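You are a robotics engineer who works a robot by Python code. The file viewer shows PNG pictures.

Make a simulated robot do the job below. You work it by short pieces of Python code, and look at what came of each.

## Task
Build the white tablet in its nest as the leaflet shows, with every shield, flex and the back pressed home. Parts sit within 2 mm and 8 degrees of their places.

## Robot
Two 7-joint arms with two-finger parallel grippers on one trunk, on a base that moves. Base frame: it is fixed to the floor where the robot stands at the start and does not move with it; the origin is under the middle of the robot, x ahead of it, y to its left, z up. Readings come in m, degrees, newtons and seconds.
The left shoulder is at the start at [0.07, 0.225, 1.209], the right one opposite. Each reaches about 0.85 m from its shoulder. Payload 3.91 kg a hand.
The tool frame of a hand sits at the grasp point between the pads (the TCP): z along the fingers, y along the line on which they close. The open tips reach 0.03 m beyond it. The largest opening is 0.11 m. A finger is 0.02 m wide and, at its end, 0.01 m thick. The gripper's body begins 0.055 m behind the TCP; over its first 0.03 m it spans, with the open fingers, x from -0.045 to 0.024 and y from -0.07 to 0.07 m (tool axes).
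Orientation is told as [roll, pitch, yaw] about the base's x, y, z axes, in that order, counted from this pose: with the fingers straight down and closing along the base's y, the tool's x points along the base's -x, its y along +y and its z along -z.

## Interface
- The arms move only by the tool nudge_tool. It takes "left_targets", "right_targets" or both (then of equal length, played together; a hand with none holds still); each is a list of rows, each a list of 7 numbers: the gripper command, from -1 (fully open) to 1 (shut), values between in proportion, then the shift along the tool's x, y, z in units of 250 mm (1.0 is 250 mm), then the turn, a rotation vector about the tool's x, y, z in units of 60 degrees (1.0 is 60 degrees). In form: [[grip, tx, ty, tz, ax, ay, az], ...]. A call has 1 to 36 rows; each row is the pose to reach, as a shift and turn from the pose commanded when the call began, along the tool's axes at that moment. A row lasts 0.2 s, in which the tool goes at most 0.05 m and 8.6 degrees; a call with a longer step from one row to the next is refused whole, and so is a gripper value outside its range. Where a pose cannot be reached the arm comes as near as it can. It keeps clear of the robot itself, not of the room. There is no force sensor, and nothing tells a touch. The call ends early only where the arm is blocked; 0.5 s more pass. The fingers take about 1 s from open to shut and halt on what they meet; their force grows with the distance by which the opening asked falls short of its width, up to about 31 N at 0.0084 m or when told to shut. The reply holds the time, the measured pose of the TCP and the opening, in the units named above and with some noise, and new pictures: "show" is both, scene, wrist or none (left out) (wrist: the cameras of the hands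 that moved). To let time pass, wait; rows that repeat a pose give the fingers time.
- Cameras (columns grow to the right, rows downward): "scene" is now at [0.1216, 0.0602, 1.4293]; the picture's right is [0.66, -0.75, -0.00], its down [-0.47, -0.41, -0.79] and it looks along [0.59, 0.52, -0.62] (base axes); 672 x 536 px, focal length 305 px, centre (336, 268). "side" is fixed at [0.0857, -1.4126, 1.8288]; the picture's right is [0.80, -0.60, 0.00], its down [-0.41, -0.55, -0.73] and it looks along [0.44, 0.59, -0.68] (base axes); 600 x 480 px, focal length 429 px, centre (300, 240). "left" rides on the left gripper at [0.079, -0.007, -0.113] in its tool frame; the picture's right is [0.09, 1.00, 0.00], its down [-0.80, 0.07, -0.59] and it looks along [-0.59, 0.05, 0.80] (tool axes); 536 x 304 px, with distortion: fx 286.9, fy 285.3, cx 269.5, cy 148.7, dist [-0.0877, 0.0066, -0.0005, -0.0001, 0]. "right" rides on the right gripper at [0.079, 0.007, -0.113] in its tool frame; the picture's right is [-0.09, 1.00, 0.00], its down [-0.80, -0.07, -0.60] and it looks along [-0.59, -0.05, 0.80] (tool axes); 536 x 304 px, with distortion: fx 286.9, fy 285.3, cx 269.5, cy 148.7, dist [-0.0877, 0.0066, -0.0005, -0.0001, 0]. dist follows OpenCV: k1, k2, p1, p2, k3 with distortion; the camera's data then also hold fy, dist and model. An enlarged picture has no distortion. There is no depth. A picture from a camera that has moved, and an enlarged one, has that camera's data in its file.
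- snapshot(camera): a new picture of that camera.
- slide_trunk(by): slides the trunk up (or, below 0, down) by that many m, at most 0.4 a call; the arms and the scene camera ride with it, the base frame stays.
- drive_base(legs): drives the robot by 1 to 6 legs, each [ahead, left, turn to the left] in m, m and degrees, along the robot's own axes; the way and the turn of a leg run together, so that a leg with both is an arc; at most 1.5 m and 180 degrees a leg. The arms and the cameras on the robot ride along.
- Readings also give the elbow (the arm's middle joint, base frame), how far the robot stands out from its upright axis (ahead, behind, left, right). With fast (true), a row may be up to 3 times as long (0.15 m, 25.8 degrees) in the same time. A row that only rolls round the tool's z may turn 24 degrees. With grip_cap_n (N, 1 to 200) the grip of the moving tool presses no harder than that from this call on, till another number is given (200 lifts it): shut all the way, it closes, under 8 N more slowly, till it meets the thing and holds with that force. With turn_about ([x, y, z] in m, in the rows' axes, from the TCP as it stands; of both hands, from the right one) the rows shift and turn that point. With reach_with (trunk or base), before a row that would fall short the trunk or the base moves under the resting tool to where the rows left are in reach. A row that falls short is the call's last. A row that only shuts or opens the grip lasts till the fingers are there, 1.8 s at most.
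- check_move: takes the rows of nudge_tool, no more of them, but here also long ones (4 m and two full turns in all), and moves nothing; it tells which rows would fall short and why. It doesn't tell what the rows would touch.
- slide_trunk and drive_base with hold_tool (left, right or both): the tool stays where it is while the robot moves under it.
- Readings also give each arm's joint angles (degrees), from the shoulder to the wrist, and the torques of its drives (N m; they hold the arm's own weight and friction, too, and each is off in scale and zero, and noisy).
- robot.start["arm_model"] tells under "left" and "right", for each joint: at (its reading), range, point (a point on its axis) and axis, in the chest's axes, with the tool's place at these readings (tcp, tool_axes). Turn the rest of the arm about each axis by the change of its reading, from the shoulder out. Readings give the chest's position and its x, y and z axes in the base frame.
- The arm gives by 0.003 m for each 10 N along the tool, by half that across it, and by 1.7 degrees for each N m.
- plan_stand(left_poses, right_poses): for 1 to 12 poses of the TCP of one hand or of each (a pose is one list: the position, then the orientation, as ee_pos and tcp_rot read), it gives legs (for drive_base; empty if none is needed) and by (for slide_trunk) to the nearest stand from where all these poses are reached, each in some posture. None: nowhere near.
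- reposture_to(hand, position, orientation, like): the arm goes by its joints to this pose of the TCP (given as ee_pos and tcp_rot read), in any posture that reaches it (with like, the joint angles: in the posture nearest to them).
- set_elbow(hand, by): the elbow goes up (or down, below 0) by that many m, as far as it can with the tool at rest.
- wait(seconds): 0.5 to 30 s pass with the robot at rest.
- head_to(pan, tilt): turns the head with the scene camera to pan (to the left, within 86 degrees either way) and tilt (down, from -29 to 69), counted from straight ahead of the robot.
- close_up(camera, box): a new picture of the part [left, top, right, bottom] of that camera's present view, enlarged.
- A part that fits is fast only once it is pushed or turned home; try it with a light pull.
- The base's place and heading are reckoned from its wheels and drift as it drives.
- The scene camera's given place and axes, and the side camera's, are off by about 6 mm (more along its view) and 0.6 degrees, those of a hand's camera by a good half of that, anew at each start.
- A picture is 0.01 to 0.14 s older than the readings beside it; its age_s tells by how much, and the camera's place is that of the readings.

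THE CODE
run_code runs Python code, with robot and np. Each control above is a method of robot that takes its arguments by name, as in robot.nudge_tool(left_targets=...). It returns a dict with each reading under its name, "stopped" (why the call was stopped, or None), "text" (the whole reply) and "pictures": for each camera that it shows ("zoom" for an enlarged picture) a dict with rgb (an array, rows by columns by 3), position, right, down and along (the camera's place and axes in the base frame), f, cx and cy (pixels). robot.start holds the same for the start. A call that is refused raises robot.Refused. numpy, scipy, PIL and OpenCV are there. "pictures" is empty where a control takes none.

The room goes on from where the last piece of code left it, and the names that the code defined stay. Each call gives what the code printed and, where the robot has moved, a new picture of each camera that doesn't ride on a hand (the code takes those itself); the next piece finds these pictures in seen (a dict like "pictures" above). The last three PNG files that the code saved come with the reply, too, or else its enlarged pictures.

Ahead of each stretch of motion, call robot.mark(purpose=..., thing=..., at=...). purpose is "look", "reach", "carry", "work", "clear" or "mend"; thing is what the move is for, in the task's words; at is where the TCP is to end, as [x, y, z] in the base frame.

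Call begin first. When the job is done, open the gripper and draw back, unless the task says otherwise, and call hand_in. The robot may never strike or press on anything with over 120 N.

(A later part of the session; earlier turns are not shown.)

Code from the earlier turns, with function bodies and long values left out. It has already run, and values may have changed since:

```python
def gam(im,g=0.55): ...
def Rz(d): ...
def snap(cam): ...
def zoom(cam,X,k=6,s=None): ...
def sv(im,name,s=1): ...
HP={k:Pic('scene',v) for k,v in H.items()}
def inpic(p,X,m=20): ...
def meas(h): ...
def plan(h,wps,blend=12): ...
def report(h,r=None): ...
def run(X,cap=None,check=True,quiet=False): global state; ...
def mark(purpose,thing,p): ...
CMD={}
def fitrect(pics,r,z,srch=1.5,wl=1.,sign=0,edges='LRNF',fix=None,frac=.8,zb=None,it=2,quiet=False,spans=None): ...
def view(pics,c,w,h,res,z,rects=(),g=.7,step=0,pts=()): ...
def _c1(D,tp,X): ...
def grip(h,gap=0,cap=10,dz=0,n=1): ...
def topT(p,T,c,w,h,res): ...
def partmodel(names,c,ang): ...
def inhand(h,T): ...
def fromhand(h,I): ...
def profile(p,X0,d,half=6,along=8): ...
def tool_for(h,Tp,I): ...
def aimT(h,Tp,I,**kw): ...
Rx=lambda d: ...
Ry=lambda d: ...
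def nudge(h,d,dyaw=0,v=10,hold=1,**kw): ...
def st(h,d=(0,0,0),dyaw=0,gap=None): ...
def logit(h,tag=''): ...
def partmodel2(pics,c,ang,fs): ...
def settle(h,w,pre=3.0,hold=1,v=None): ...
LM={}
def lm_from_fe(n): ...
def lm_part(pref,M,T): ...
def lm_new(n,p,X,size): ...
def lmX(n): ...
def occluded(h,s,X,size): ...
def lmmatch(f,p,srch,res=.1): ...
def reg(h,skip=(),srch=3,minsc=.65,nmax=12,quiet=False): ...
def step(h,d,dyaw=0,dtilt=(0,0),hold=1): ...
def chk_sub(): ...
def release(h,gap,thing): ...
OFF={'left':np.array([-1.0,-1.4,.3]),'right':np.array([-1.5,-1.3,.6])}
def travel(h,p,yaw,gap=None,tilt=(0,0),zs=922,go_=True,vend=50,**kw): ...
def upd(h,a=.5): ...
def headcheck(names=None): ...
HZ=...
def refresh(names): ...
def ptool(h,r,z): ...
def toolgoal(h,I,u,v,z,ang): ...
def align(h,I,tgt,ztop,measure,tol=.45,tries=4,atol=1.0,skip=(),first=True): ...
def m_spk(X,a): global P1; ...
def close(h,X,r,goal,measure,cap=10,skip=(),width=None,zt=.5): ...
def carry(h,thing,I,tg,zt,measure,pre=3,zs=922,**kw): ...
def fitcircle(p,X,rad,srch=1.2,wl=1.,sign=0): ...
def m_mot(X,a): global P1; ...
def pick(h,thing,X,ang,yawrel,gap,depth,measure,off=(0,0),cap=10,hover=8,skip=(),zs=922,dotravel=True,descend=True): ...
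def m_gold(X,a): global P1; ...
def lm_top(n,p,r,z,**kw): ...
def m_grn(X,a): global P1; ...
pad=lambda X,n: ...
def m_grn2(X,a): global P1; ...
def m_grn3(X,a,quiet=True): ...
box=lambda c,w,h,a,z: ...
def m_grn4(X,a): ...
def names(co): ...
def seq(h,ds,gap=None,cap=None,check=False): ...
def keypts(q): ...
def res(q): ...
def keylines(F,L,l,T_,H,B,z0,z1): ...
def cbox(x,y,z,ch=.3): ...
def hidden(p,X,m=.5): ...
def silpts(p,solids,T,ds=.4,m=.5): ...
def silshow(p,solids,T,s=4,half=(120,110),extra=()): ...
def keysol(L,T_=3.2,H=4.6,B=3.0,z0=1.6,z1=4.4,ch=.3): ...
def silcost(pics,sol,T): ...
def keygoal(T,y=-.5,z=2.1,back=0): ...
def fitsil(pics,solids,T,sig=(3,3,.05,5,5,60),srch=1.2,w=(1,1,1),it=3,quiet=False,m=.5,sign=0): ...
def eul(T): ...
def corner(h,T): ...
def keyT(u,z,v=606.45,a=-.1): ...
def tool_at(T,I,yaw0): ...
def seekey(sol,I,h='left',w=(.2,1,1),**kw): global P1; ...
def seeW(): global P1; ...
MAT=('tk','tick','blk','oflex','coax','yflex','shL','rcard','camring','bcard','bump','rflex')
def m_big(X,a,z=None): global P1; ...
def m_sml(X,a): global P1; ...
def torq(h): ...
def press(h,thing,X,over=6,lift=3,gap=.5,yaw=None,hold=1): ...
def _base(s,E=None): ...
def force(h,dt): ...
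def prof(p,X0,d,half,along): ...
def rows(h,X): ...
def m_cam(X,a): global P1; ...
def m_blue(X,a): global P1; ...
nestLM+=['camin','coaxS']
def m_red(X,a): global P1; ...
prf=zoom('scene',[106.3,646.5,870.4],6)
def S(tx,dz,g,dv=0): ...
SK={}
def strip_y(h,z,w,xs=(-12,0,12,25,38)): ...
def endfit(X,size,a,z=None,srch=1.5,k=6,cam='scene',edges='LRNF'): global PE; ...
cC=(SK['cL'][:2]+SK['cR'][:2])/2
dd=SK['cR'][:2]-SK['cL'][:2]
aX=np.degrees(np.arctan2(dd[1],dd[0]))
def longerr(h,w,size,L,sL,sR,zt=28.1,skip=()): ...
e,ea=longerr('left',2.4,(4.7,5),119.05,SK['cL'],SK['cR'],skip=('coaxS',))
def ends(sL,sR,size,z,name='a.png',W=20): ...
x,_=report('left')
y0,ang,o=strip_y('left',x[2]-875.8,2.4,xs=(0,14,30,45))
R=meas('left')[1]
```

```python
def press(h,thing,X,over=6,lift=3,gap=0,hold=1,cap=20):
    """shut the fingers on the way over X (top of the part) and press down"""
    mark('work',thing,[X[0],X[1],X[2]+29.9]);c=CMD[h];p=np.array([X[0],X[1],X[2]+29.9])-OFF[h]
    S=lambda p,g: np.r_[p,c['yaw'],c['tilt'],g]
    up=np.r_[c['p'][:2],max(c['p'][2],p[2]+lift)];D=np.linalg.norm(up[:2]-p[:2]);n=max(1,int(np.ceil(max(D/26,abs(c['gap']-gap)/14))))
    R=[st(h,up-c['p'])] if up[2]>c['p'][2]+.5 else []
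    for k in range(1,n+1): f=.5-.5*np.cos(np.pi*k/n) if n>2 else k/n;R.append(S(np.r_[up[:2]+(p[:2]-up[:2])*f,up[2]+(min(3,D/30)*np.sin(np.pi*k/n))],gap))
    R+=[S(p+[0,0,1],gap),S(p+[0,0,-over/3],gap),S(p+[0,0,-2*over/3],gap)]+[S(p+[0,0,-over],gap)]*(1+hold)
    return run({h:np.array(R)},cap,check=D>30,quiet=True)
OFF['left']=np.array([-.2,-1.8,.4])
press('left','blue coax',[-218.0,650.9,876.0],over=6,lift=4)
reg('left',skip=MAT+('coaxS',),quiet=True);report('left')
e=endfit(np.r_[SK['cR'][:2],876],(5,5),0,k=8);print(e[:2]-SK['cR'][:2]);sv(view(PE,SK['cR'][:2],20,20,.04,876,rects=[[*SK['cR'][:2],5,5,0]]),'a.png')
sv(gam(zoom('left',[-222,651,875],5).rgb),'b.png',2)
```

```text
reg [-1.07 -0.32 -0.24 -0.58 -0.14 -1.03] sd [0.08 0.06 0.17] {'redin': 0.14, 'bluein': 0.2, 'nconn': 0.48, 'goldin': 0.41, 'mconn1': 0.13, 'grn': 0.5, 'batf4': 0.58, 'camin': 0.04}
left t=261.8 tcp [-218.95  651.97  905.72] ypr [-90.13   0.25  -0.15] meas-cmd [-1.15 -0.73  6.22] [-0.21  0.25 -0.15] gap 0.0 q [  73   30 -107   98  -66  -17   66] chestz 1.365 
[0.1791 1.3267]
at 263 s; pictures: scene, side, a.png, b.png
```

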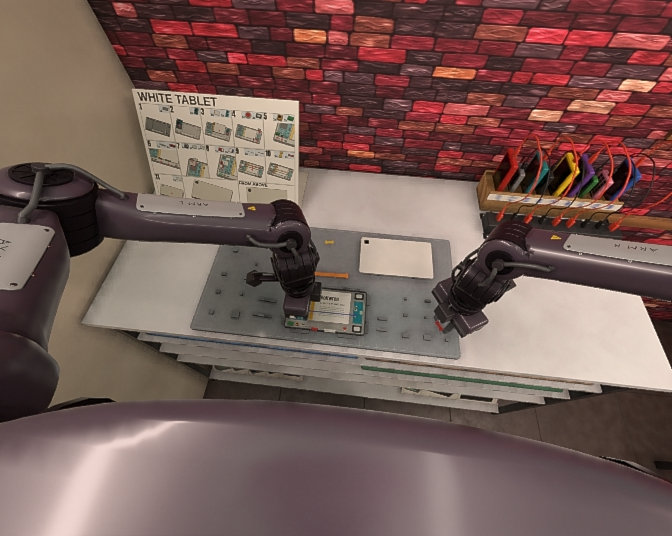

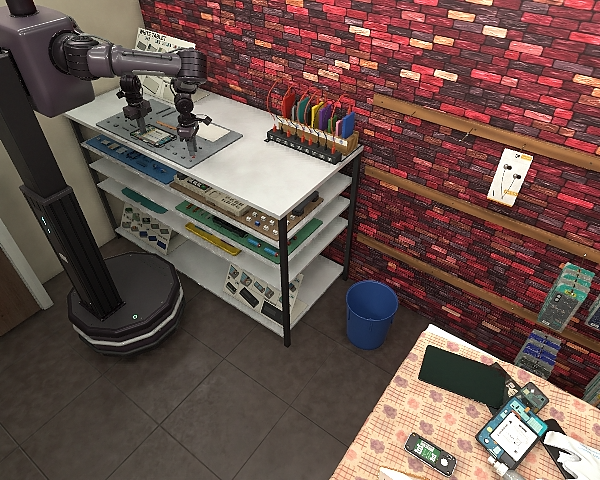

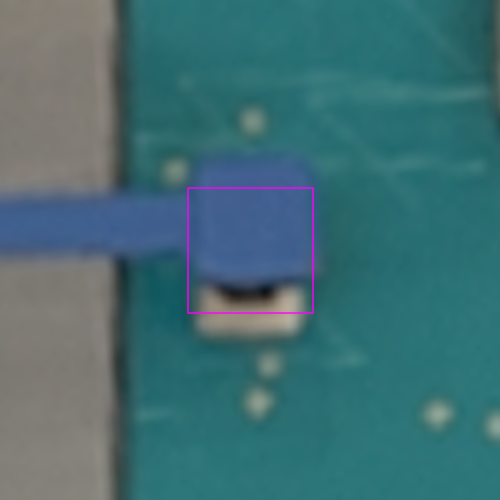

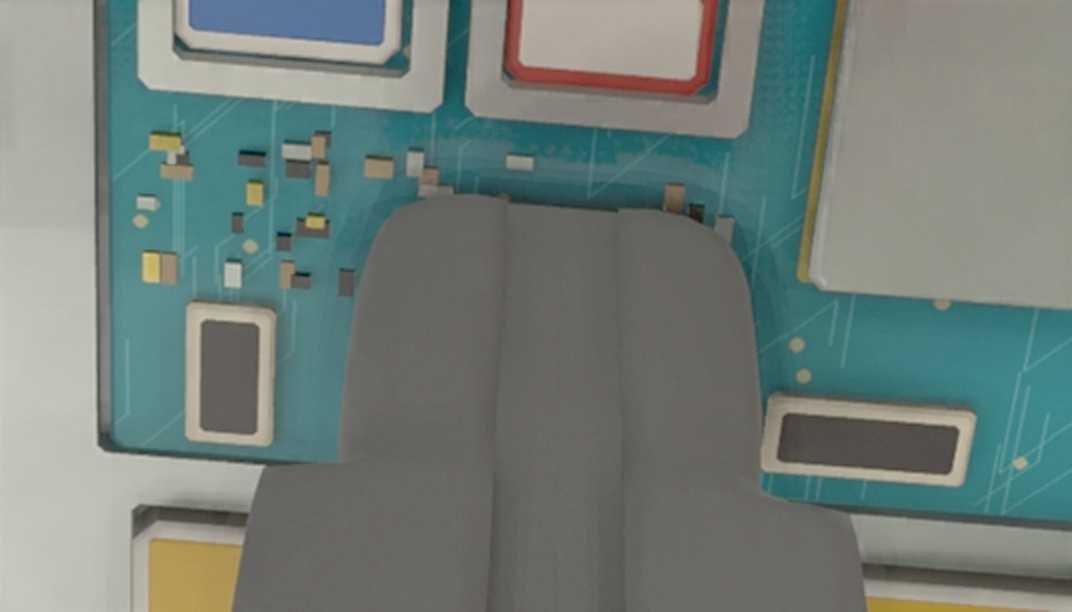

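```python
h='left';c=CMD[h];mark('work','blue coax',[-95.5,650.3,905.9])
tp=np.array([-95.5,651.0,876+29.9])-OFF[h]
X=plan(h,[dict(p=c['p']+[0,0,11],v=60),dict(p=[-155,tp[1],tp[2]+8]),dict(p=tp+[0,0,5])],blend=10)
run({h:X},quiet=True)
reg(h,skip=MAT+('coaxS',),quiet=True);upd(h);report(h)
s=snap('scene');headcheck([n for n in nestLM if n not in('coaxS',)])
e=endfit(np.r_[SK['cL'][:2],876],(5,5),0,k=8);print(e[:2]-SK['cL'][:2]);a1=view(PE,SK['cL'][:2],20,20,.04,876,rects=[[*SK['cL'][:2],5,5,0]])
pe=zoom('scene',np.r_[SK['cR'][:2],876],8);sv(np.hstack([a1,view(pe,SK['cR'][:2],20,20,.04,876,rects=[[*SK['cR'][:2],5,5,0]])]),'a.png')
x,R=meas(h);y0,ang,o=strip_y('left',x[2]-875.8,2.4,xs=(20,32,45,55));print([round((x+R@[xx,y0+np.tan(np.radians(ang))*xx,x[2]-875.8])[1]-sk[1],2) for xx,sk in((119,SK['cL']),(0,SK['cR']))])
```

```text
left t=265.2 tcp [-94.33 651.12 912.81] ypr [-90.02   0.26  -0.07] meas-cmd [ 0.97 -1.68  2.31] [-0.11  0.26 -0.07] gap 0.0 q [  72    9 -104   85  -72  -16   76] chestz 1.363 
{'nconn': (0.97, (0.0, 0.0)), 'batf0': (0.98, (0.1, 0.1)), 'batf1': (0.99, (0.1, 0.1)), 'batf2': (0.36, (0.1, 0.1)), 'batf3': (0.31, (0.1, 0.1)), 'batf4': (0.98, (0.1, 0.1)), 'mconn1': (0.92, (0.7, 0.1)), 'mconn2': (0.85, (0.7, 0.0)), 'mconn4': (0.82, (0.7, 0.0)), 'subf0': (-1.0, (4.0, 4.0)), 'subf1': (0.33, (3.6, 0.3)), 'subf2': (0.35, (-3.9, -3.0)), 'subf3': (0.29, (-0.5, 3.2)), 'spk1': (0.28, (1.9, -1.3)), 'spk2': (0.95, (0.0, 0.0)), 'mot': (0.72, (0.1, 0.0)), 'blkA': (0.96, (-0.1, 0.0)), 'blkB': (0.97, (-0.0, -0.0)), 'goldin': (0.89, (0.0, 0.0)), 'grn': (0.93, (0.1, 0.0)), 'redkey': (0.92, (0.0, 0.0)), 'camin': (0.95, (0.7, 0.0)), 'bluein': (0.89, (0.6, 0.1)), 'redin': (0.92, (0.7, 0.1))}
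[0.6671 0.1115]
[np.float64(-0.17), np.float64(0.59)]
at 265 s; pictures: scene, side, a.png
```

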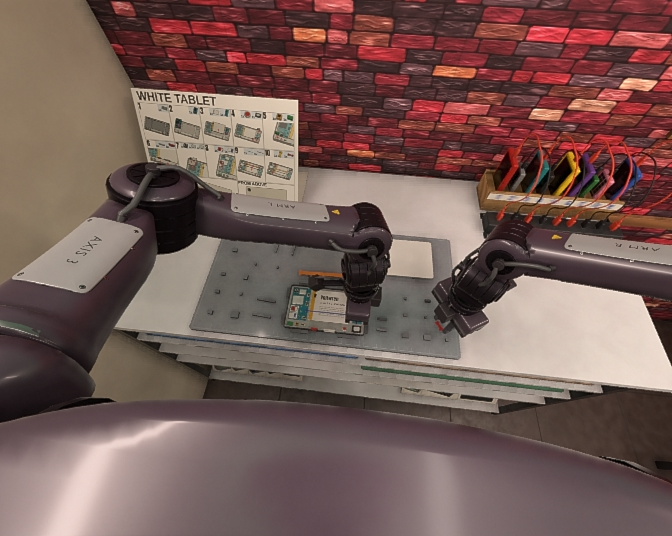

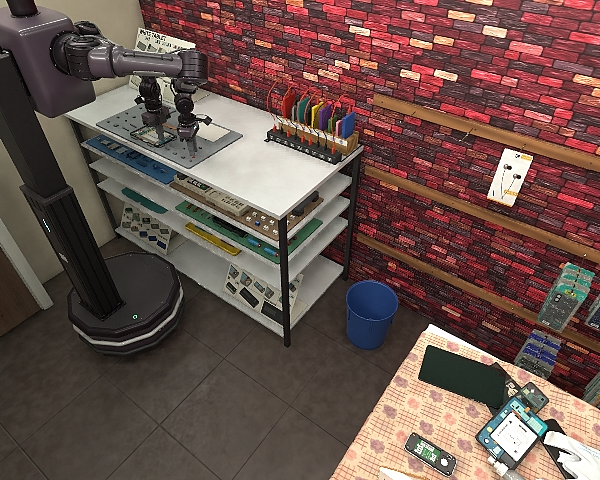

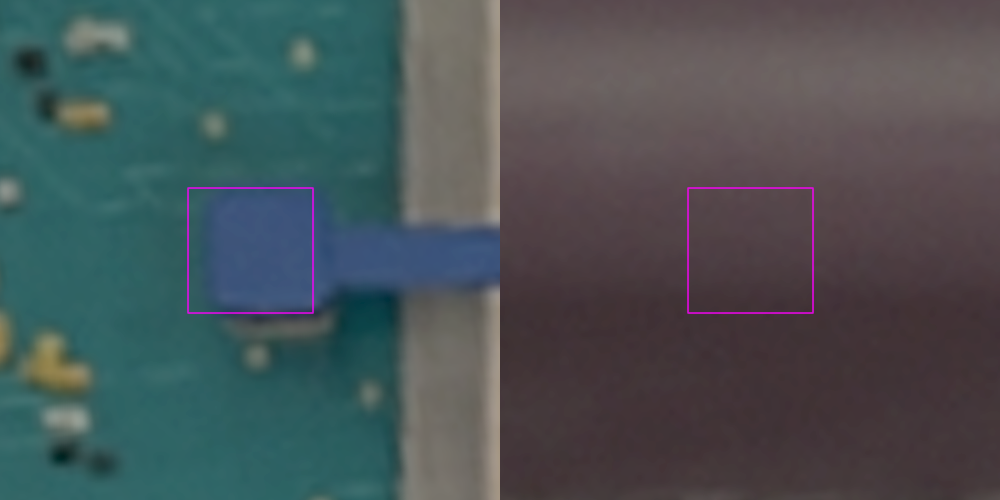

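```python
refresh(['mconn1','mconn2','mconn4','camin','bluein','redin','nconn','goldin','grn','redkey','batf0','batf1','batf4'])
for n in('coaxS','batf2','batf3'): LM.pop(n);nestLM.remove(n)
reg('left',skip=MAT+('subf',));OFF['left']=np.array([.1,-1.7,.6]);x,_=report('left');t0=torq('left')
c=CMD['left'];dz=876+29.9-OFF['left'][2]-c['p'][2];d=np.array([-95.3,650.2])-OFF['left'][:2]-c['p'][:2]
seq('left',[[*d,dz+1.5],[*d,dz-2],[*d,dz-4],[*d,dz-6],[*d,dz-6]])
reg('left',skip=MAT+('subf',),quiet=True);report('left');print(force('left',torq('left')-t0)[0])
pof=zoom('scene',[-243,752.4,876.1],8);print(endfit(np.array([-243,752.4,876.1]),(6,13),1.7,k=8));sv(gam(snap('left').rgb),'a.png',2)
```

```text
reg [-0.47 -0.01 -0.24  0.24  0.28 -0.72] sd [0.1  0.08 0.18] {'spk2': 0.06, 'mot': 0.24, 'spk1': 0.03, 'batf1': 0.12}
left t=265.2 tcp [-94.31 651.1  912.84] ypr [-90.06   0.26  -0.06] meas-cmd [ 0.99 -1.7   2.34] [-0.15  0.26 -0.06] gap 0.0 q [  72    9 -104   85  -72  -16   76] chestz 1.363 
left t=266.2 tcp [-93.46 649.96 906.61] ypr [-90.02   0.19  -0.17] meas-cmd [ 1.94 -1.94  7.31] [-0.11  0.19 -0.17] gap 0.0 q [  72    9 -104   84  -71  -16   75] chestz 1.363 
[-0.2693  0.07   11.6391]
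[-243.3178  752.7119    5.8119   12.8517    1.7   ]
at 267 s; pictures: scene, side, a.png
```

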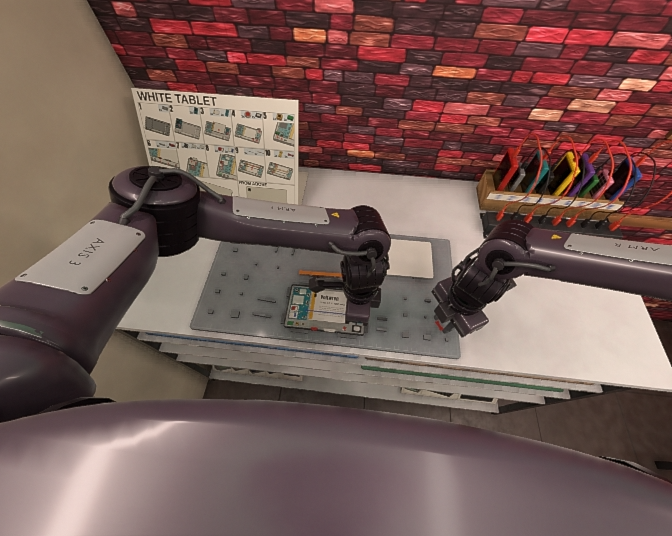

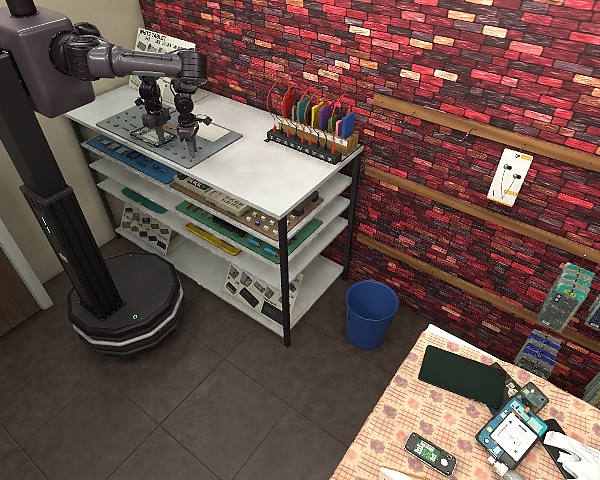

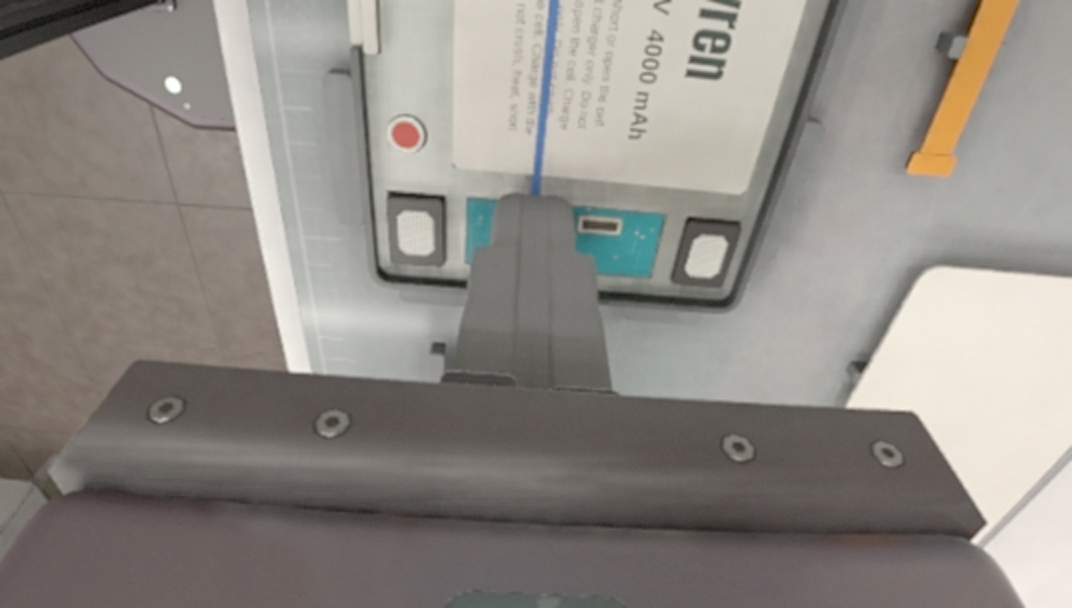

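```python
OF=np.array([-183.7,754.2,875.8])
seq('left',[[0,0,-2.5],[0,0,-2.5]]);print(force('left',torq('left')-t0)[0])
OFF['left']=np.array([0,-1.9,.5]);mark('reach','orange flex',[OF[0],OF[1],903.5])
travel('left',[OF[0],OF[1],911],-88.2,18,zs=920,quiet=True)
s=snap('scene');headcheck(nestLM);refresh(nestLM)
pb=zoom('scene',[-205,660,873],6,s);ps_=zoom('scene',[-100,660,873],6,s)
for n,p_,z in[('oL',pb,873.4),('oR',ps_,873.4)]:
    SK[n]=fitrect(p_,SK[n],z,1.0,frac=.6,sign=-1,fix=[4],quiet=True);print(n,SK[n].round(2))
SK['cL'][:2]=SK['oL'][:2]+[-.06,-20.05];SK['cR'][:2]=SK['oR'][:2]+[.02,-19.94]
ec=ends(SK['cL'],SK['cR'],(5,5),876.0)
reg('left');x,_=report('left');print(strip_y('left',x[2]-875.7,9))
sv(gam(zoom('left',OF,6).rgb),'b.png',2)
```

```text
[-1.9239  3.7394 25.5937]
{'nconn': (0.95, (-0.0, 0.0)), 'batf0': (0.97, (-0.0, 0.0)), 'batf1': (0.98, (0.0, 0.0)), 'batf4': (0.98, (-0.0, 0.0)), 'mconn1': (0.93, (-0.7, 0.0)), 'mconn2': (0.85, (-0.6, 0.0)), 'mconn4': (0.7, (-0.7, 0.0)), 'subf0': (0.92, (-0.4, -0.0)), 'subf1': (0.53, (-0.7, -1.4)), 'subf2': (0.94, (-0.4, -0.0)), 'subf3': (0.78, (-0.3, -0.0)), 'spk1': (0.98, (0.0, 0.1)), 'spk2': (0.94, (0.0, 0.0)), 'mot': (0.73, (0.0, 0.0)), 'blkA': (0.97, (-0.0, -0.0)), 'blkB': (0.98, (-0.0, -0.0)), 'goldin': (0.9, (-0.0, 0.1)), 'grn': (0.94, (0.0, -0.0)), 'redkey': (0.9, (0.0, 0.0)), 'camin': (0.95, (-0.7, 0.0)), 'bluein': (0.88, (-0.8, 0.1)), 'redin': (0.93, (-0.7, 0.0))}
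oL [-214.24  670.87    3.16   10.16    0.  ]
oR [-95.19 669.9    3.17  10.34   0.  ]
ends [[-0.07, 0.17], [-0.03, 0.85]]
reg [-2.35  1.29  0.64  0.34 -1.4   1.02] sd [0.08 0.08 0.09] {'oflexR': 0.06, 'batf4': 0.17, 'batf0': 0.14, 'mconn1': 0.21, 'batf1': 0.11, 'mconn2': 0.1, 'yflex': 0.16, 'mconn4': 1.1, 'redkey': 0.07, 'mot': 0.24}
left t=273.7 tcp [-183.59  755.15  910.91] ypr [-88.28   0.08  -0.21] meas-cmd [ 0.11 -0.95  0.41] [-0.08  0.08 -0.21] gap 17.9 q [  76   16 -105   72  -68   -7   58] chestz 1.362 
(np.float64(-0.8350498976458033), np.float64(-0.013414953493980085), array([[-12.   ,  -0.835,   9.03 ],
       [  0.   ,  -0.82 ,   9.   ],
       [ 12.   ,  -0.85 ,   9.   ],
       [ 25.   ,  -0.85 ,   9.   ],
       [ 38.   ,  -0.835,   9.03 ]]))
at 274 s; pictures: scene, side, a.png, b.png
```

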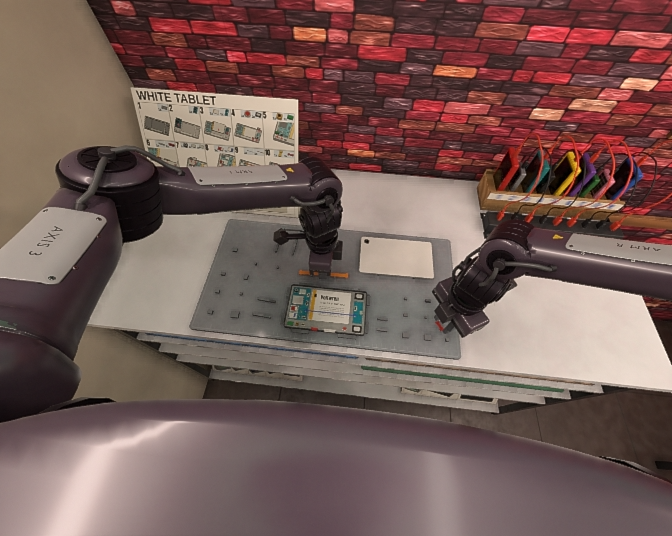

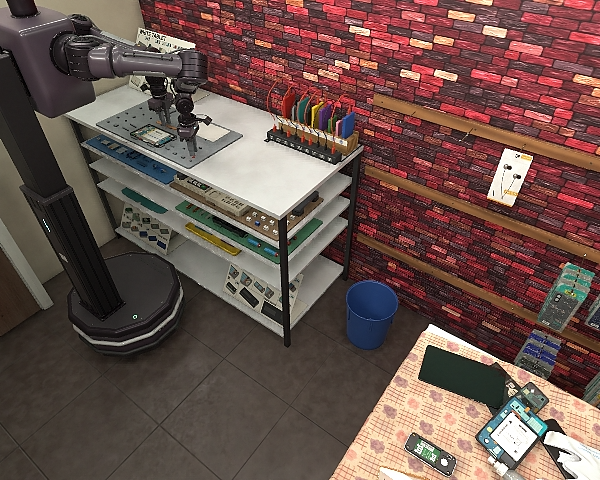

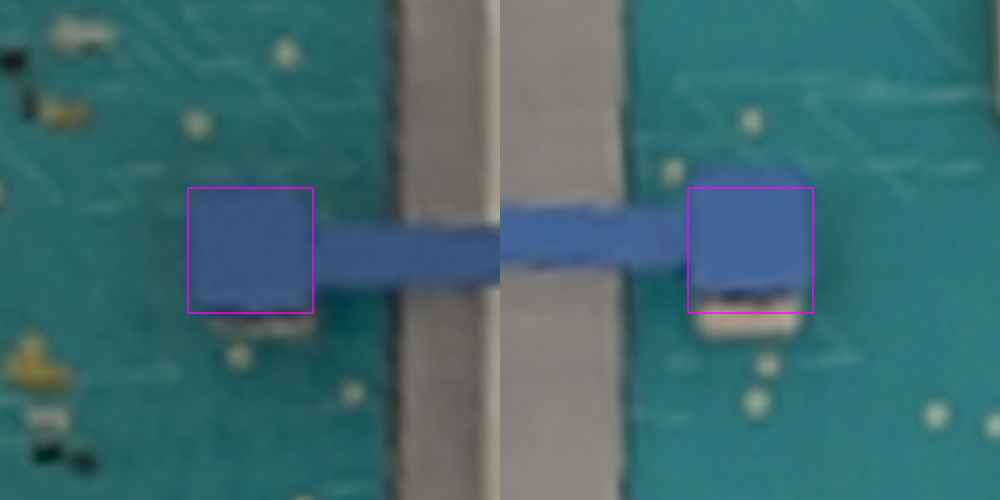

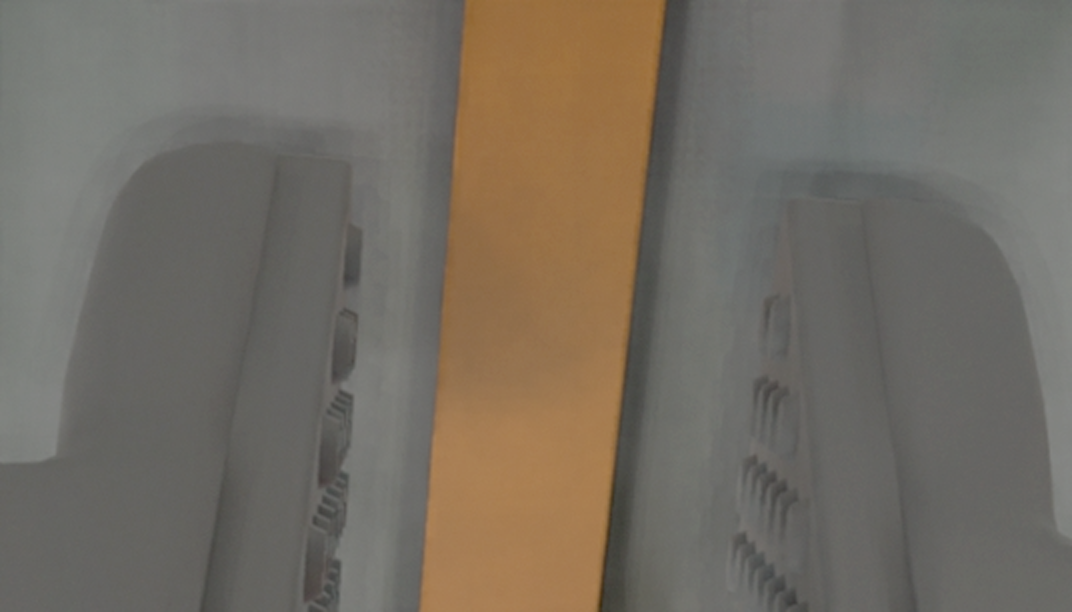

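```python
LM.pop('subf1');nestLM.remove('subf1')
d=np.array([0,-.45,903.5-x[2]]);seq('left',[d*[1,1,.5],d,d])
reg('left',quiet=True);x,_=report('left');y0=strip_y('left',x[2]-875.7,9,xs=(0,25))[0];print(y0)
if abs(y0)<1.5 and 902.5<x[2]<904.1:
    grip('left',0,7);reg('left',skip=('oflex',),quiet=True);x,_=report('left');print(strip_y('left',x[2]-875.7,9,xs=(15,25,38)))
    eL=endfit(np.array([-243.3,752.7,876.1]),(6,13),1.7,k=8);eR=endfit(np.array([-124.3,756.1,876.1]),(6,13),1.7,k=8);print(eL,eR)
sv(gam(zoom('left',OF,6).rgb),'a.png',2)
```

```text
left t=274.4 tcp [-184.18  754.91  902.57] ypr [-88.2    0.06  -0.13] meas-cmd [-0.48 -0.74 -0.52] [ 0.    0.06 -0.13] gap 17.9 q [  75   16 -105   71  -67   -7   57] chestz 1.362 
-0.6999999999999478
left t=275.8 tcp [-183.2   754.51  903.05] ypr [-88.22   0.25   0.09] meas-cmd [ 0.5  -1.14 -0.04] [-0.02  0.25  0.09] gap 8.0 q [  75   16 -105   70  -67   -7   57] chestz 1.362 
left t=275.8 tcp [-183.37  754.92  903.05] ypr [-88.23   0.27   0.04] meas-cmd [ 0.33 -0.73 -0.04] [-0.03  0.27  0.04] gap 8.0 q [  75   16 -105   70  -67   -7   57] chestz 1.362 
(np.float64(-0.05259398496234927), np.float64(0.03877158012163616), array([[15.   , -0.04 ,  9.06 ],
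       [25.   , -0.04 ,  9.06 ],
       [38.   , -0.025,  9.09 ]]))
[-243.2408  753.8065    5.726    12.76      1.7   ] [-123.5727  757.0313    5.5083   13.4546    1.7   ]
at 276 s; pictures: scene, side, a.png
```

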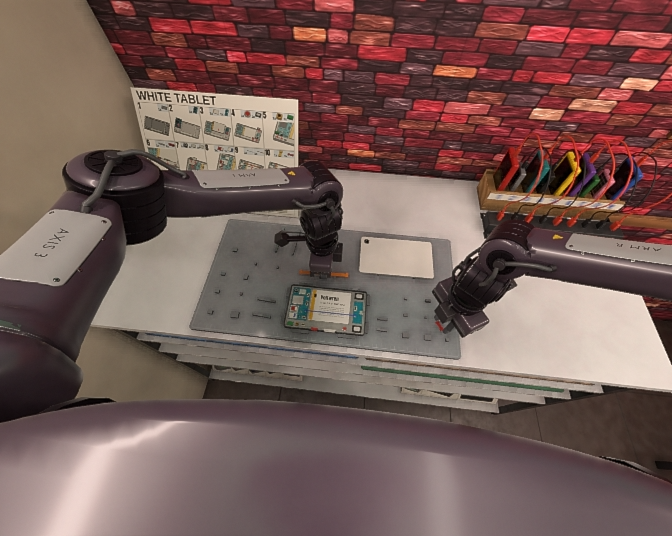

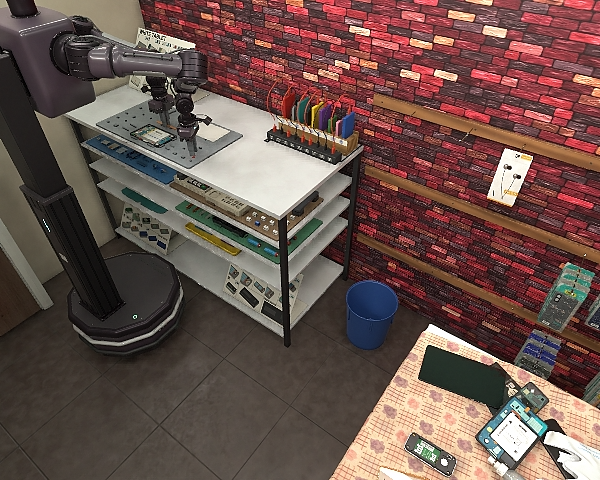

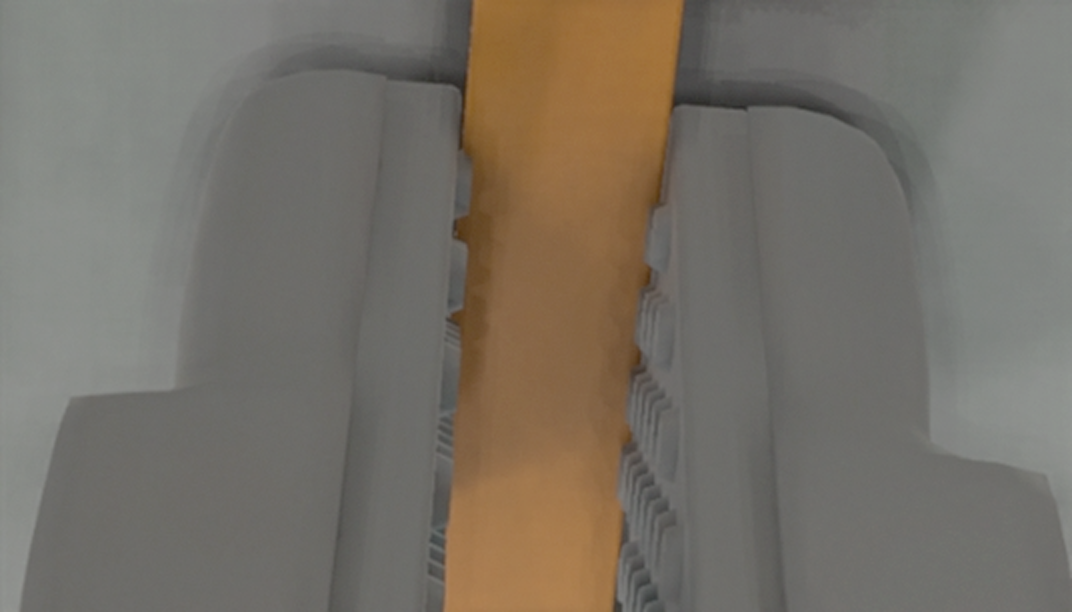

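```python
LM.pop('oflexL');LM.pop('oflexR')
oC=np.array([-154.7,670.5]);OFF['left']=np.array([-.4,-2.1,.1]);mark('carry','orange flex',[*oC,905.4])
travel('left',[*oC,907.4],-90.15,zs=918,vend=35,quiet=True)
e,ea=longerr('left',9,(5.8,13),119.05,SK['oL'],SK['oR'],zt=27.35,skip=('mconn2','subf0'));print(e,ea)
eo=ends(SK['oL'],SK['oR'],(6,13),meas('left')[0][2]-27.1,W=24)
```

```text
left t=277.3 tcp [-154.3   671.87  907.39] ypr [-90.37   0.11   0.16] meas-cmd [ 0.   -0.73  0.09] [-0.22  0.11  0.16] gap 8.0 q [  74   18 -105   88  -69  -15   69] chestz 1.362 
left end v err 1.34 right end v err 1.41 z 880.2 879.88 | head: right end [0.68 2.45] [ 5.33 12.69]
[  0.6741   1.374  907.3896] 0.03446082874680623
ends [[0.01, -0.9], [0.56, -0.62]]
at 277 s; pictures: scene, side, a.png
```

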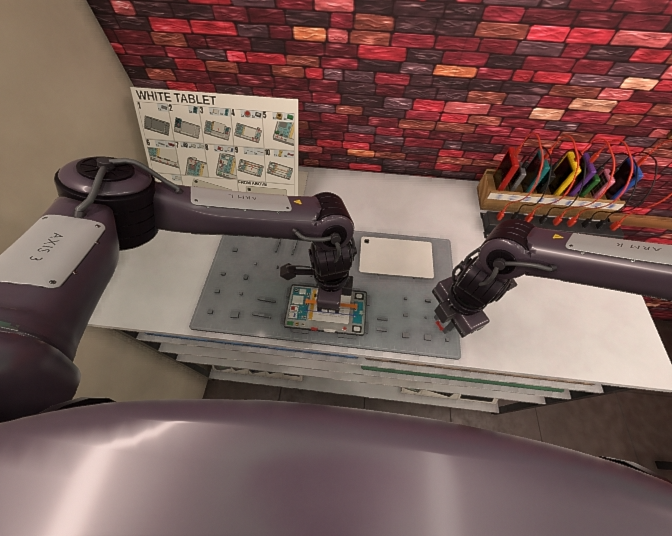

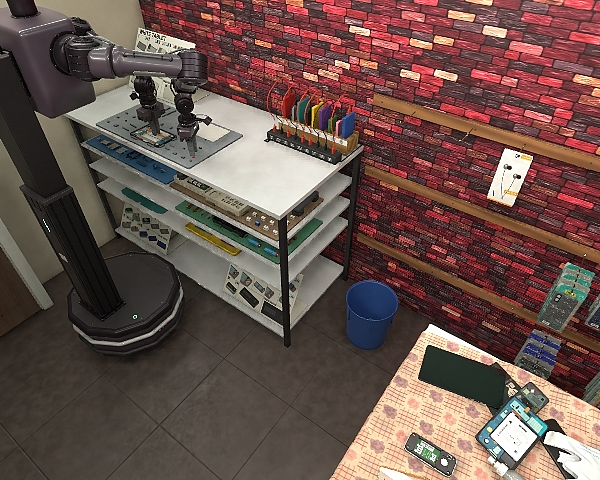

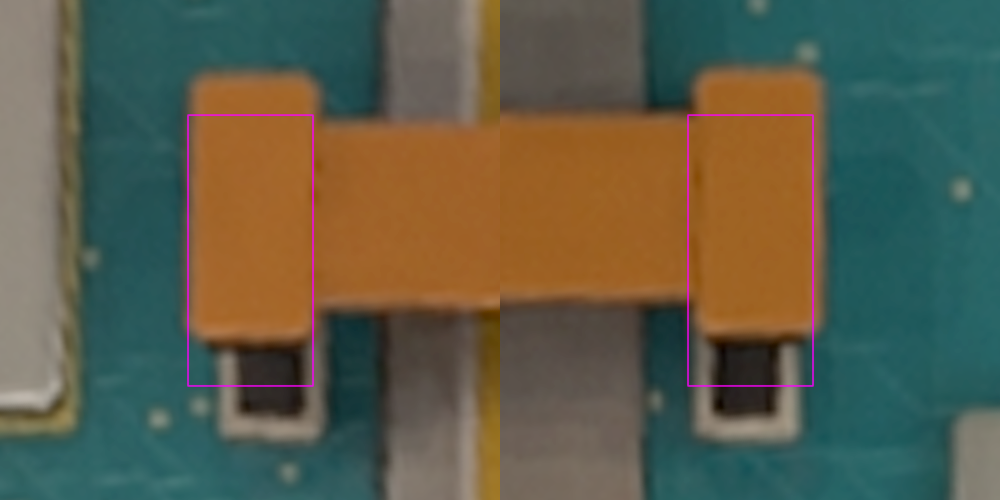

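```python
step('left',[-.25,-1.05,-2.1])
e,ea=longerr('left',9,(5.8,13),119.05,SK['oL'],SK['oR'],zt=26.2,skip=('mconn2','subf0'));print(e,ea)
eo=ends(SK['oL'],SK['oR'],(6,13),meas('left')[0][2]-25.9,W=24)
```

```text
left t=277.8 tcp [-154.29  670.55  905.83] ypr [-90.34   0.11   0.14] meas-cmd [ 0.26 -1.    0.63] [-0.19  0.11  0.14] gap 8.0 q [  74   18 -105   88  -69  -15   69] chestz 1.362 
left end v err -0.09 right end v err 0.17 z 879.78 879.48 | head: right end [0.65 0.73] [ 5.49 12.56]
[  0.6489   0.0404 905.8281] 0.12381568430373732
ends [[0.24, 0.36], [0.61, 0.62]]
at 278 s; pictures: scene, side, a.png
```

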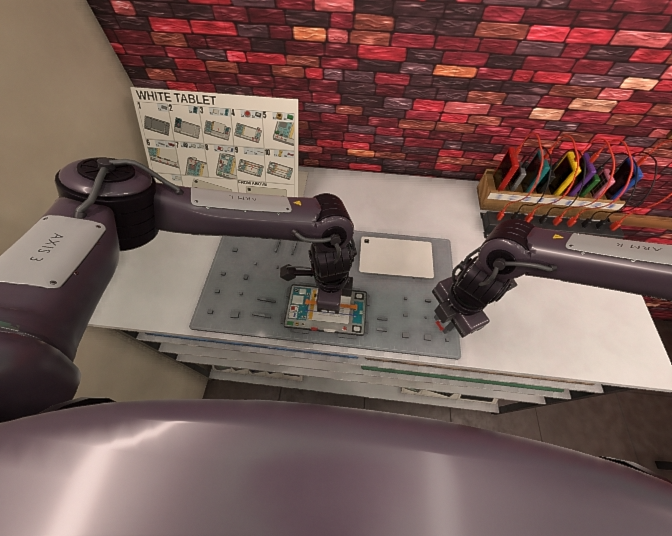

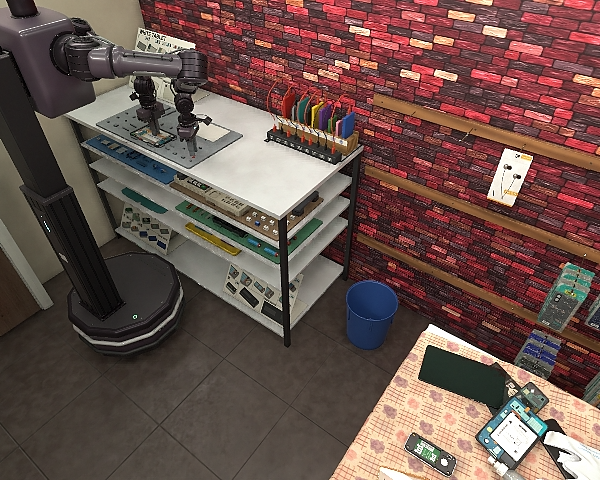

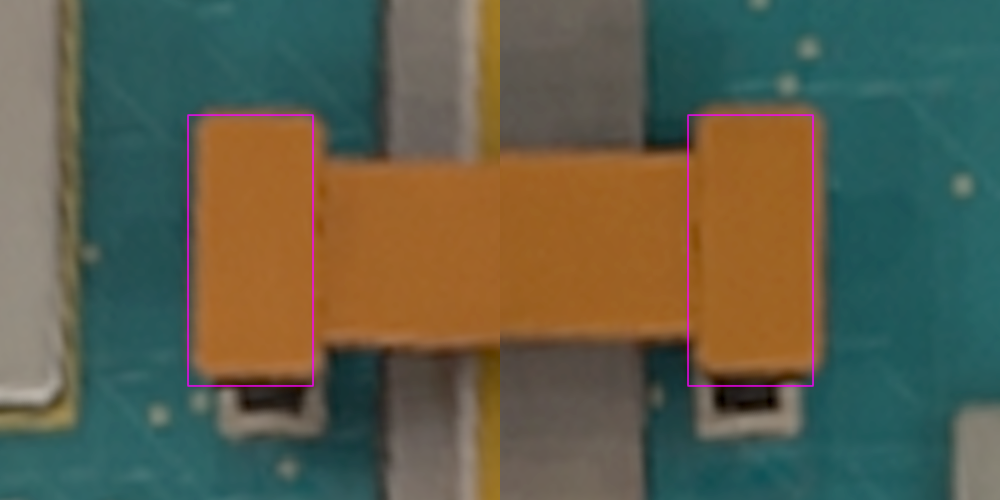

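```python
release('left',12.5,'orange flex');eo=ends(SK['oL'],SK['oR'],(6,13),876.0,W=24)
```

```text
ends [[0.36, -0.42], [0.65, 0.15]]
at 279 s; pictures: scene, side, a.png
```

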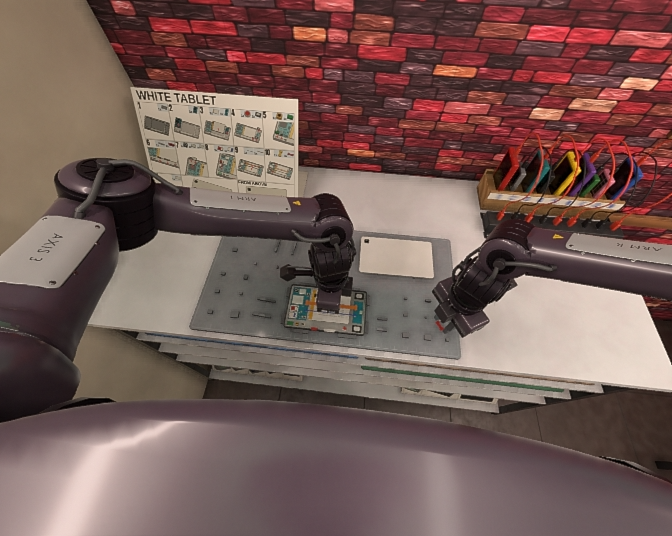

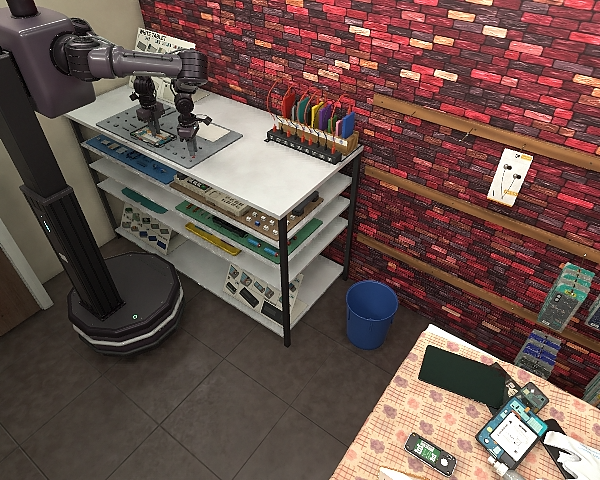

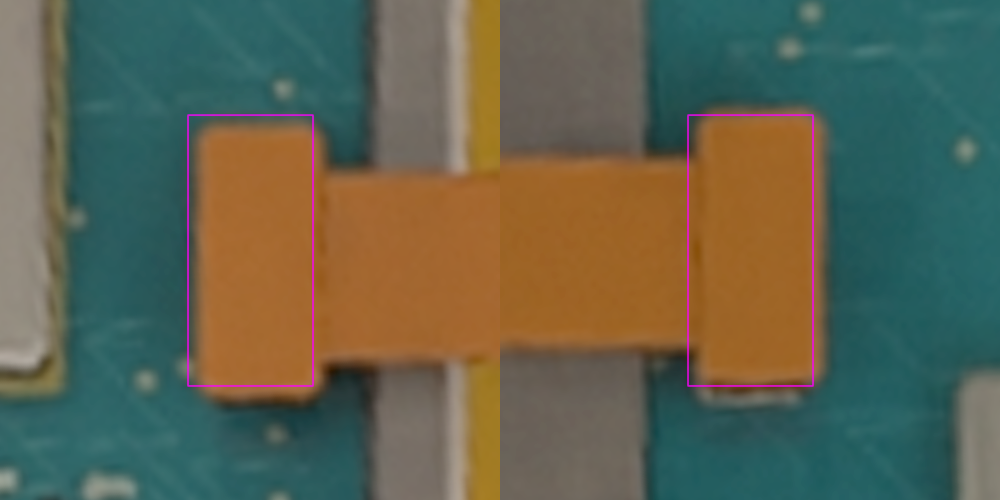

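```python
OFF['left']=np.array([-.4,-1.0,.4])
press('left','orange flex',[-218.0,670.7,876.0],over=6.3,lift=4)
report('left');print(endfit(np.r_[SK['oR'][:2],876],(6,13),0,k=8)[:2]-SK['oR'][:2])
OFF['left']=np.array([1.1,-1.6,2.0])
press('left','orange flex',[-95.5,670.2,876.0],over=6.3,lift=5)
report('left');headcheck(['mconn1','camin','redin','nconn']);print(endfit(np.r_[SK['oL'][:2],876],(6,13),0,k=8)[:2]-SK['oL'][:2])
s=snap('scene');pyf=zoom('scene',[-181,858,870.6],10,s);sv(view(pyf,(-181,858),36,24,.03,870.6,step=5),'a.png')
```

```text
left t=280.6 tcp [-216.58  669.29  904.52] ypr [-90.31   0.04  -0.24] meas-cmd [ 1.02 -2.41  5.32] [-0.16  0.04 -0.24] gap 0.0 q [  74   29 -107   94  -66  -15   64] chestz 1.362 
[0.696  0.3832]
left t=283.1 tcp [-96.66 670.59 905.43] ypr [-90.16  -0.02  -0.09] meas-cmd [-0.06 -1.21  7.83] [-0.01 -0.02 -0.09] gap 0.0 q [  72    8 -104   80  -70  -14   71] chestz 1.364 
{'mconn1': (0.92, (0.8, -0.2)), 'camin': (0.94, (0.8, 0.1)), 'redin': (0.92, (0.7, 0.0)), 'nconn': (0.97, (0.2, 0.0))}
[0.6129 0.0717]
at 284 s; pictures: scene, side, a.png
```

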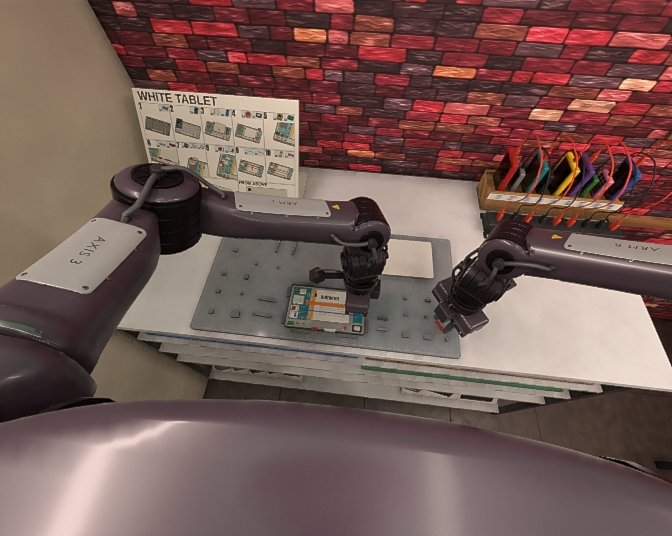

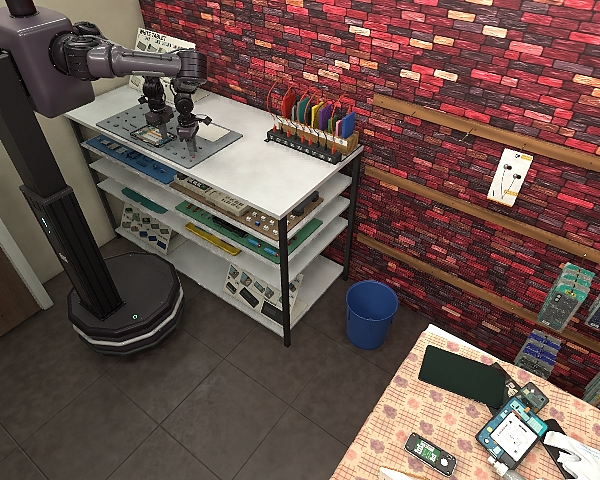

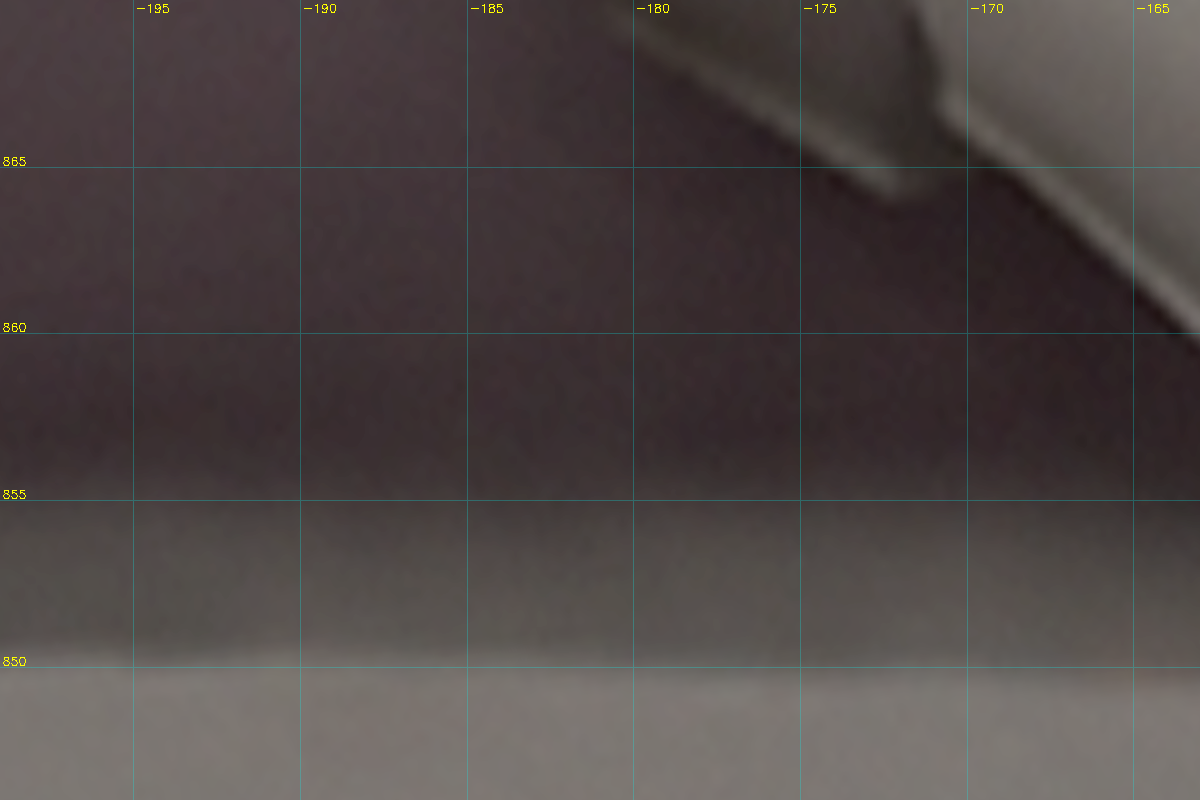

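```python
Y0=np.array([-181.26,858.39,870.6])
cands=[(k,p) for D in(HP,HZ) for k,p in D.items() if inpic(p,Y0,30)];print([(k,round(p.f)) for k,p in cands])
ims=[view(p,Y0[:2],32,18,.04,870.6,g=.6,step=0) for k,p in cands[:4]]
sv(np.vstack(ims),'a.png')
for k,p in cands:
    for du in(-8.5,8.5):
        c_=Y0+Rz(5.5)@[du,-5,0];s_,v=prof(p,c_,Rz(5.5)@[0,1,0],3,1.5);L=v[:,0];bg=L[:20].mean();print(k,du,round(float(np.clip(bg-L,0,None).sum()*.02/bg),3),L.min().round(1))
print(inpic(snap('right'),Y0,5),inpic(snap('left'),Y0,5))
```

```text
[('board', 1830), ('far', 1828)]
board -8.5 0.436 21.7
board 8.5 0.506 21.7
far -8.5 0.51 18.9
far 8.5 0.533 19.2
False False
at 288 s; pictures: a.png
```

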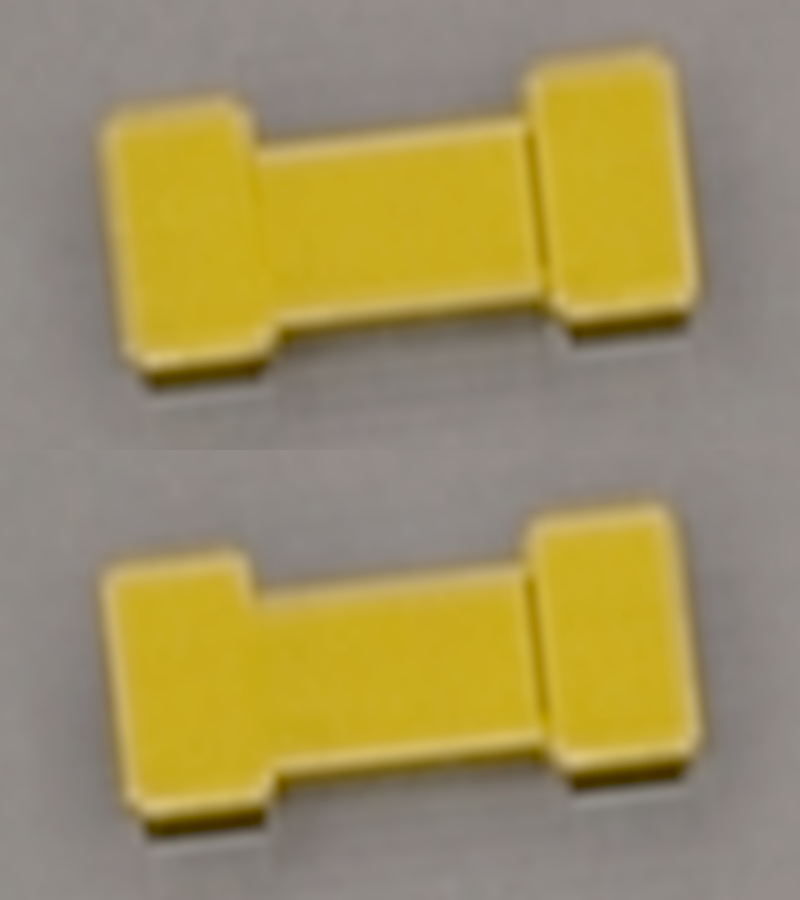

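```python
rf0=np.array([105.6,648.0]);af=120.0
fing=lambda c,yaw,g:[[*(c+Rz(yaw)[:2,:2]@[sg*(g/2+5),0]),10,20,yaw] for sg in(-1,1)]
sv(view(prf,(106,646),90,90,.1,872,rects=fing(rf0,210,18),step=10),'a.png')
reg('right',quiet=True);prr=zoom('right',[106.3,646.5,870],5)
def tri_end(c0,z0):
    best=[]
    for z in np.arange(868.6,871.6,.2):
        a=fitrect(prr,[*c0,5.6,10,af],z,1.2,wl=.1,frac=.6,quiet=True,edges='LRNF',fix=[4]);b=fitrect(prf,[*c0,5.6,10,af],z,1.2,wl=.1,frac=.6,quiet=True,fix=[4]);best.append((np.linalg.norm(a[:2]-b[:2]).round(2),round(z,1),a.round(2),b.round(2)))
    return min(best,key=lambda t:t[0])
print(tri_end([101,655.7],869));print(tri_end([110,640.5],870.5))
```

```text
reg [-0.34 -0.45  0.41 -0.1   0.03 -0.05] sd [0.31 0.44 0.72] {'tk115': 0.01}
(np.float64(0.1), np.float64(869.6), array([101.01, 656.18,   5.91,  10.08, 120.  ]), array([100.91, 656.21,   5.12,   9.97, 120.  ]))
(np.float64(0.1), np.float64(871.0), array([109.66, 640.51,   5.98,  10.11, 120.  ]), array([109.56, 640.51,   6.7 ,  10.16, 120.  ]))
at 289 s; pictures: a.png
```

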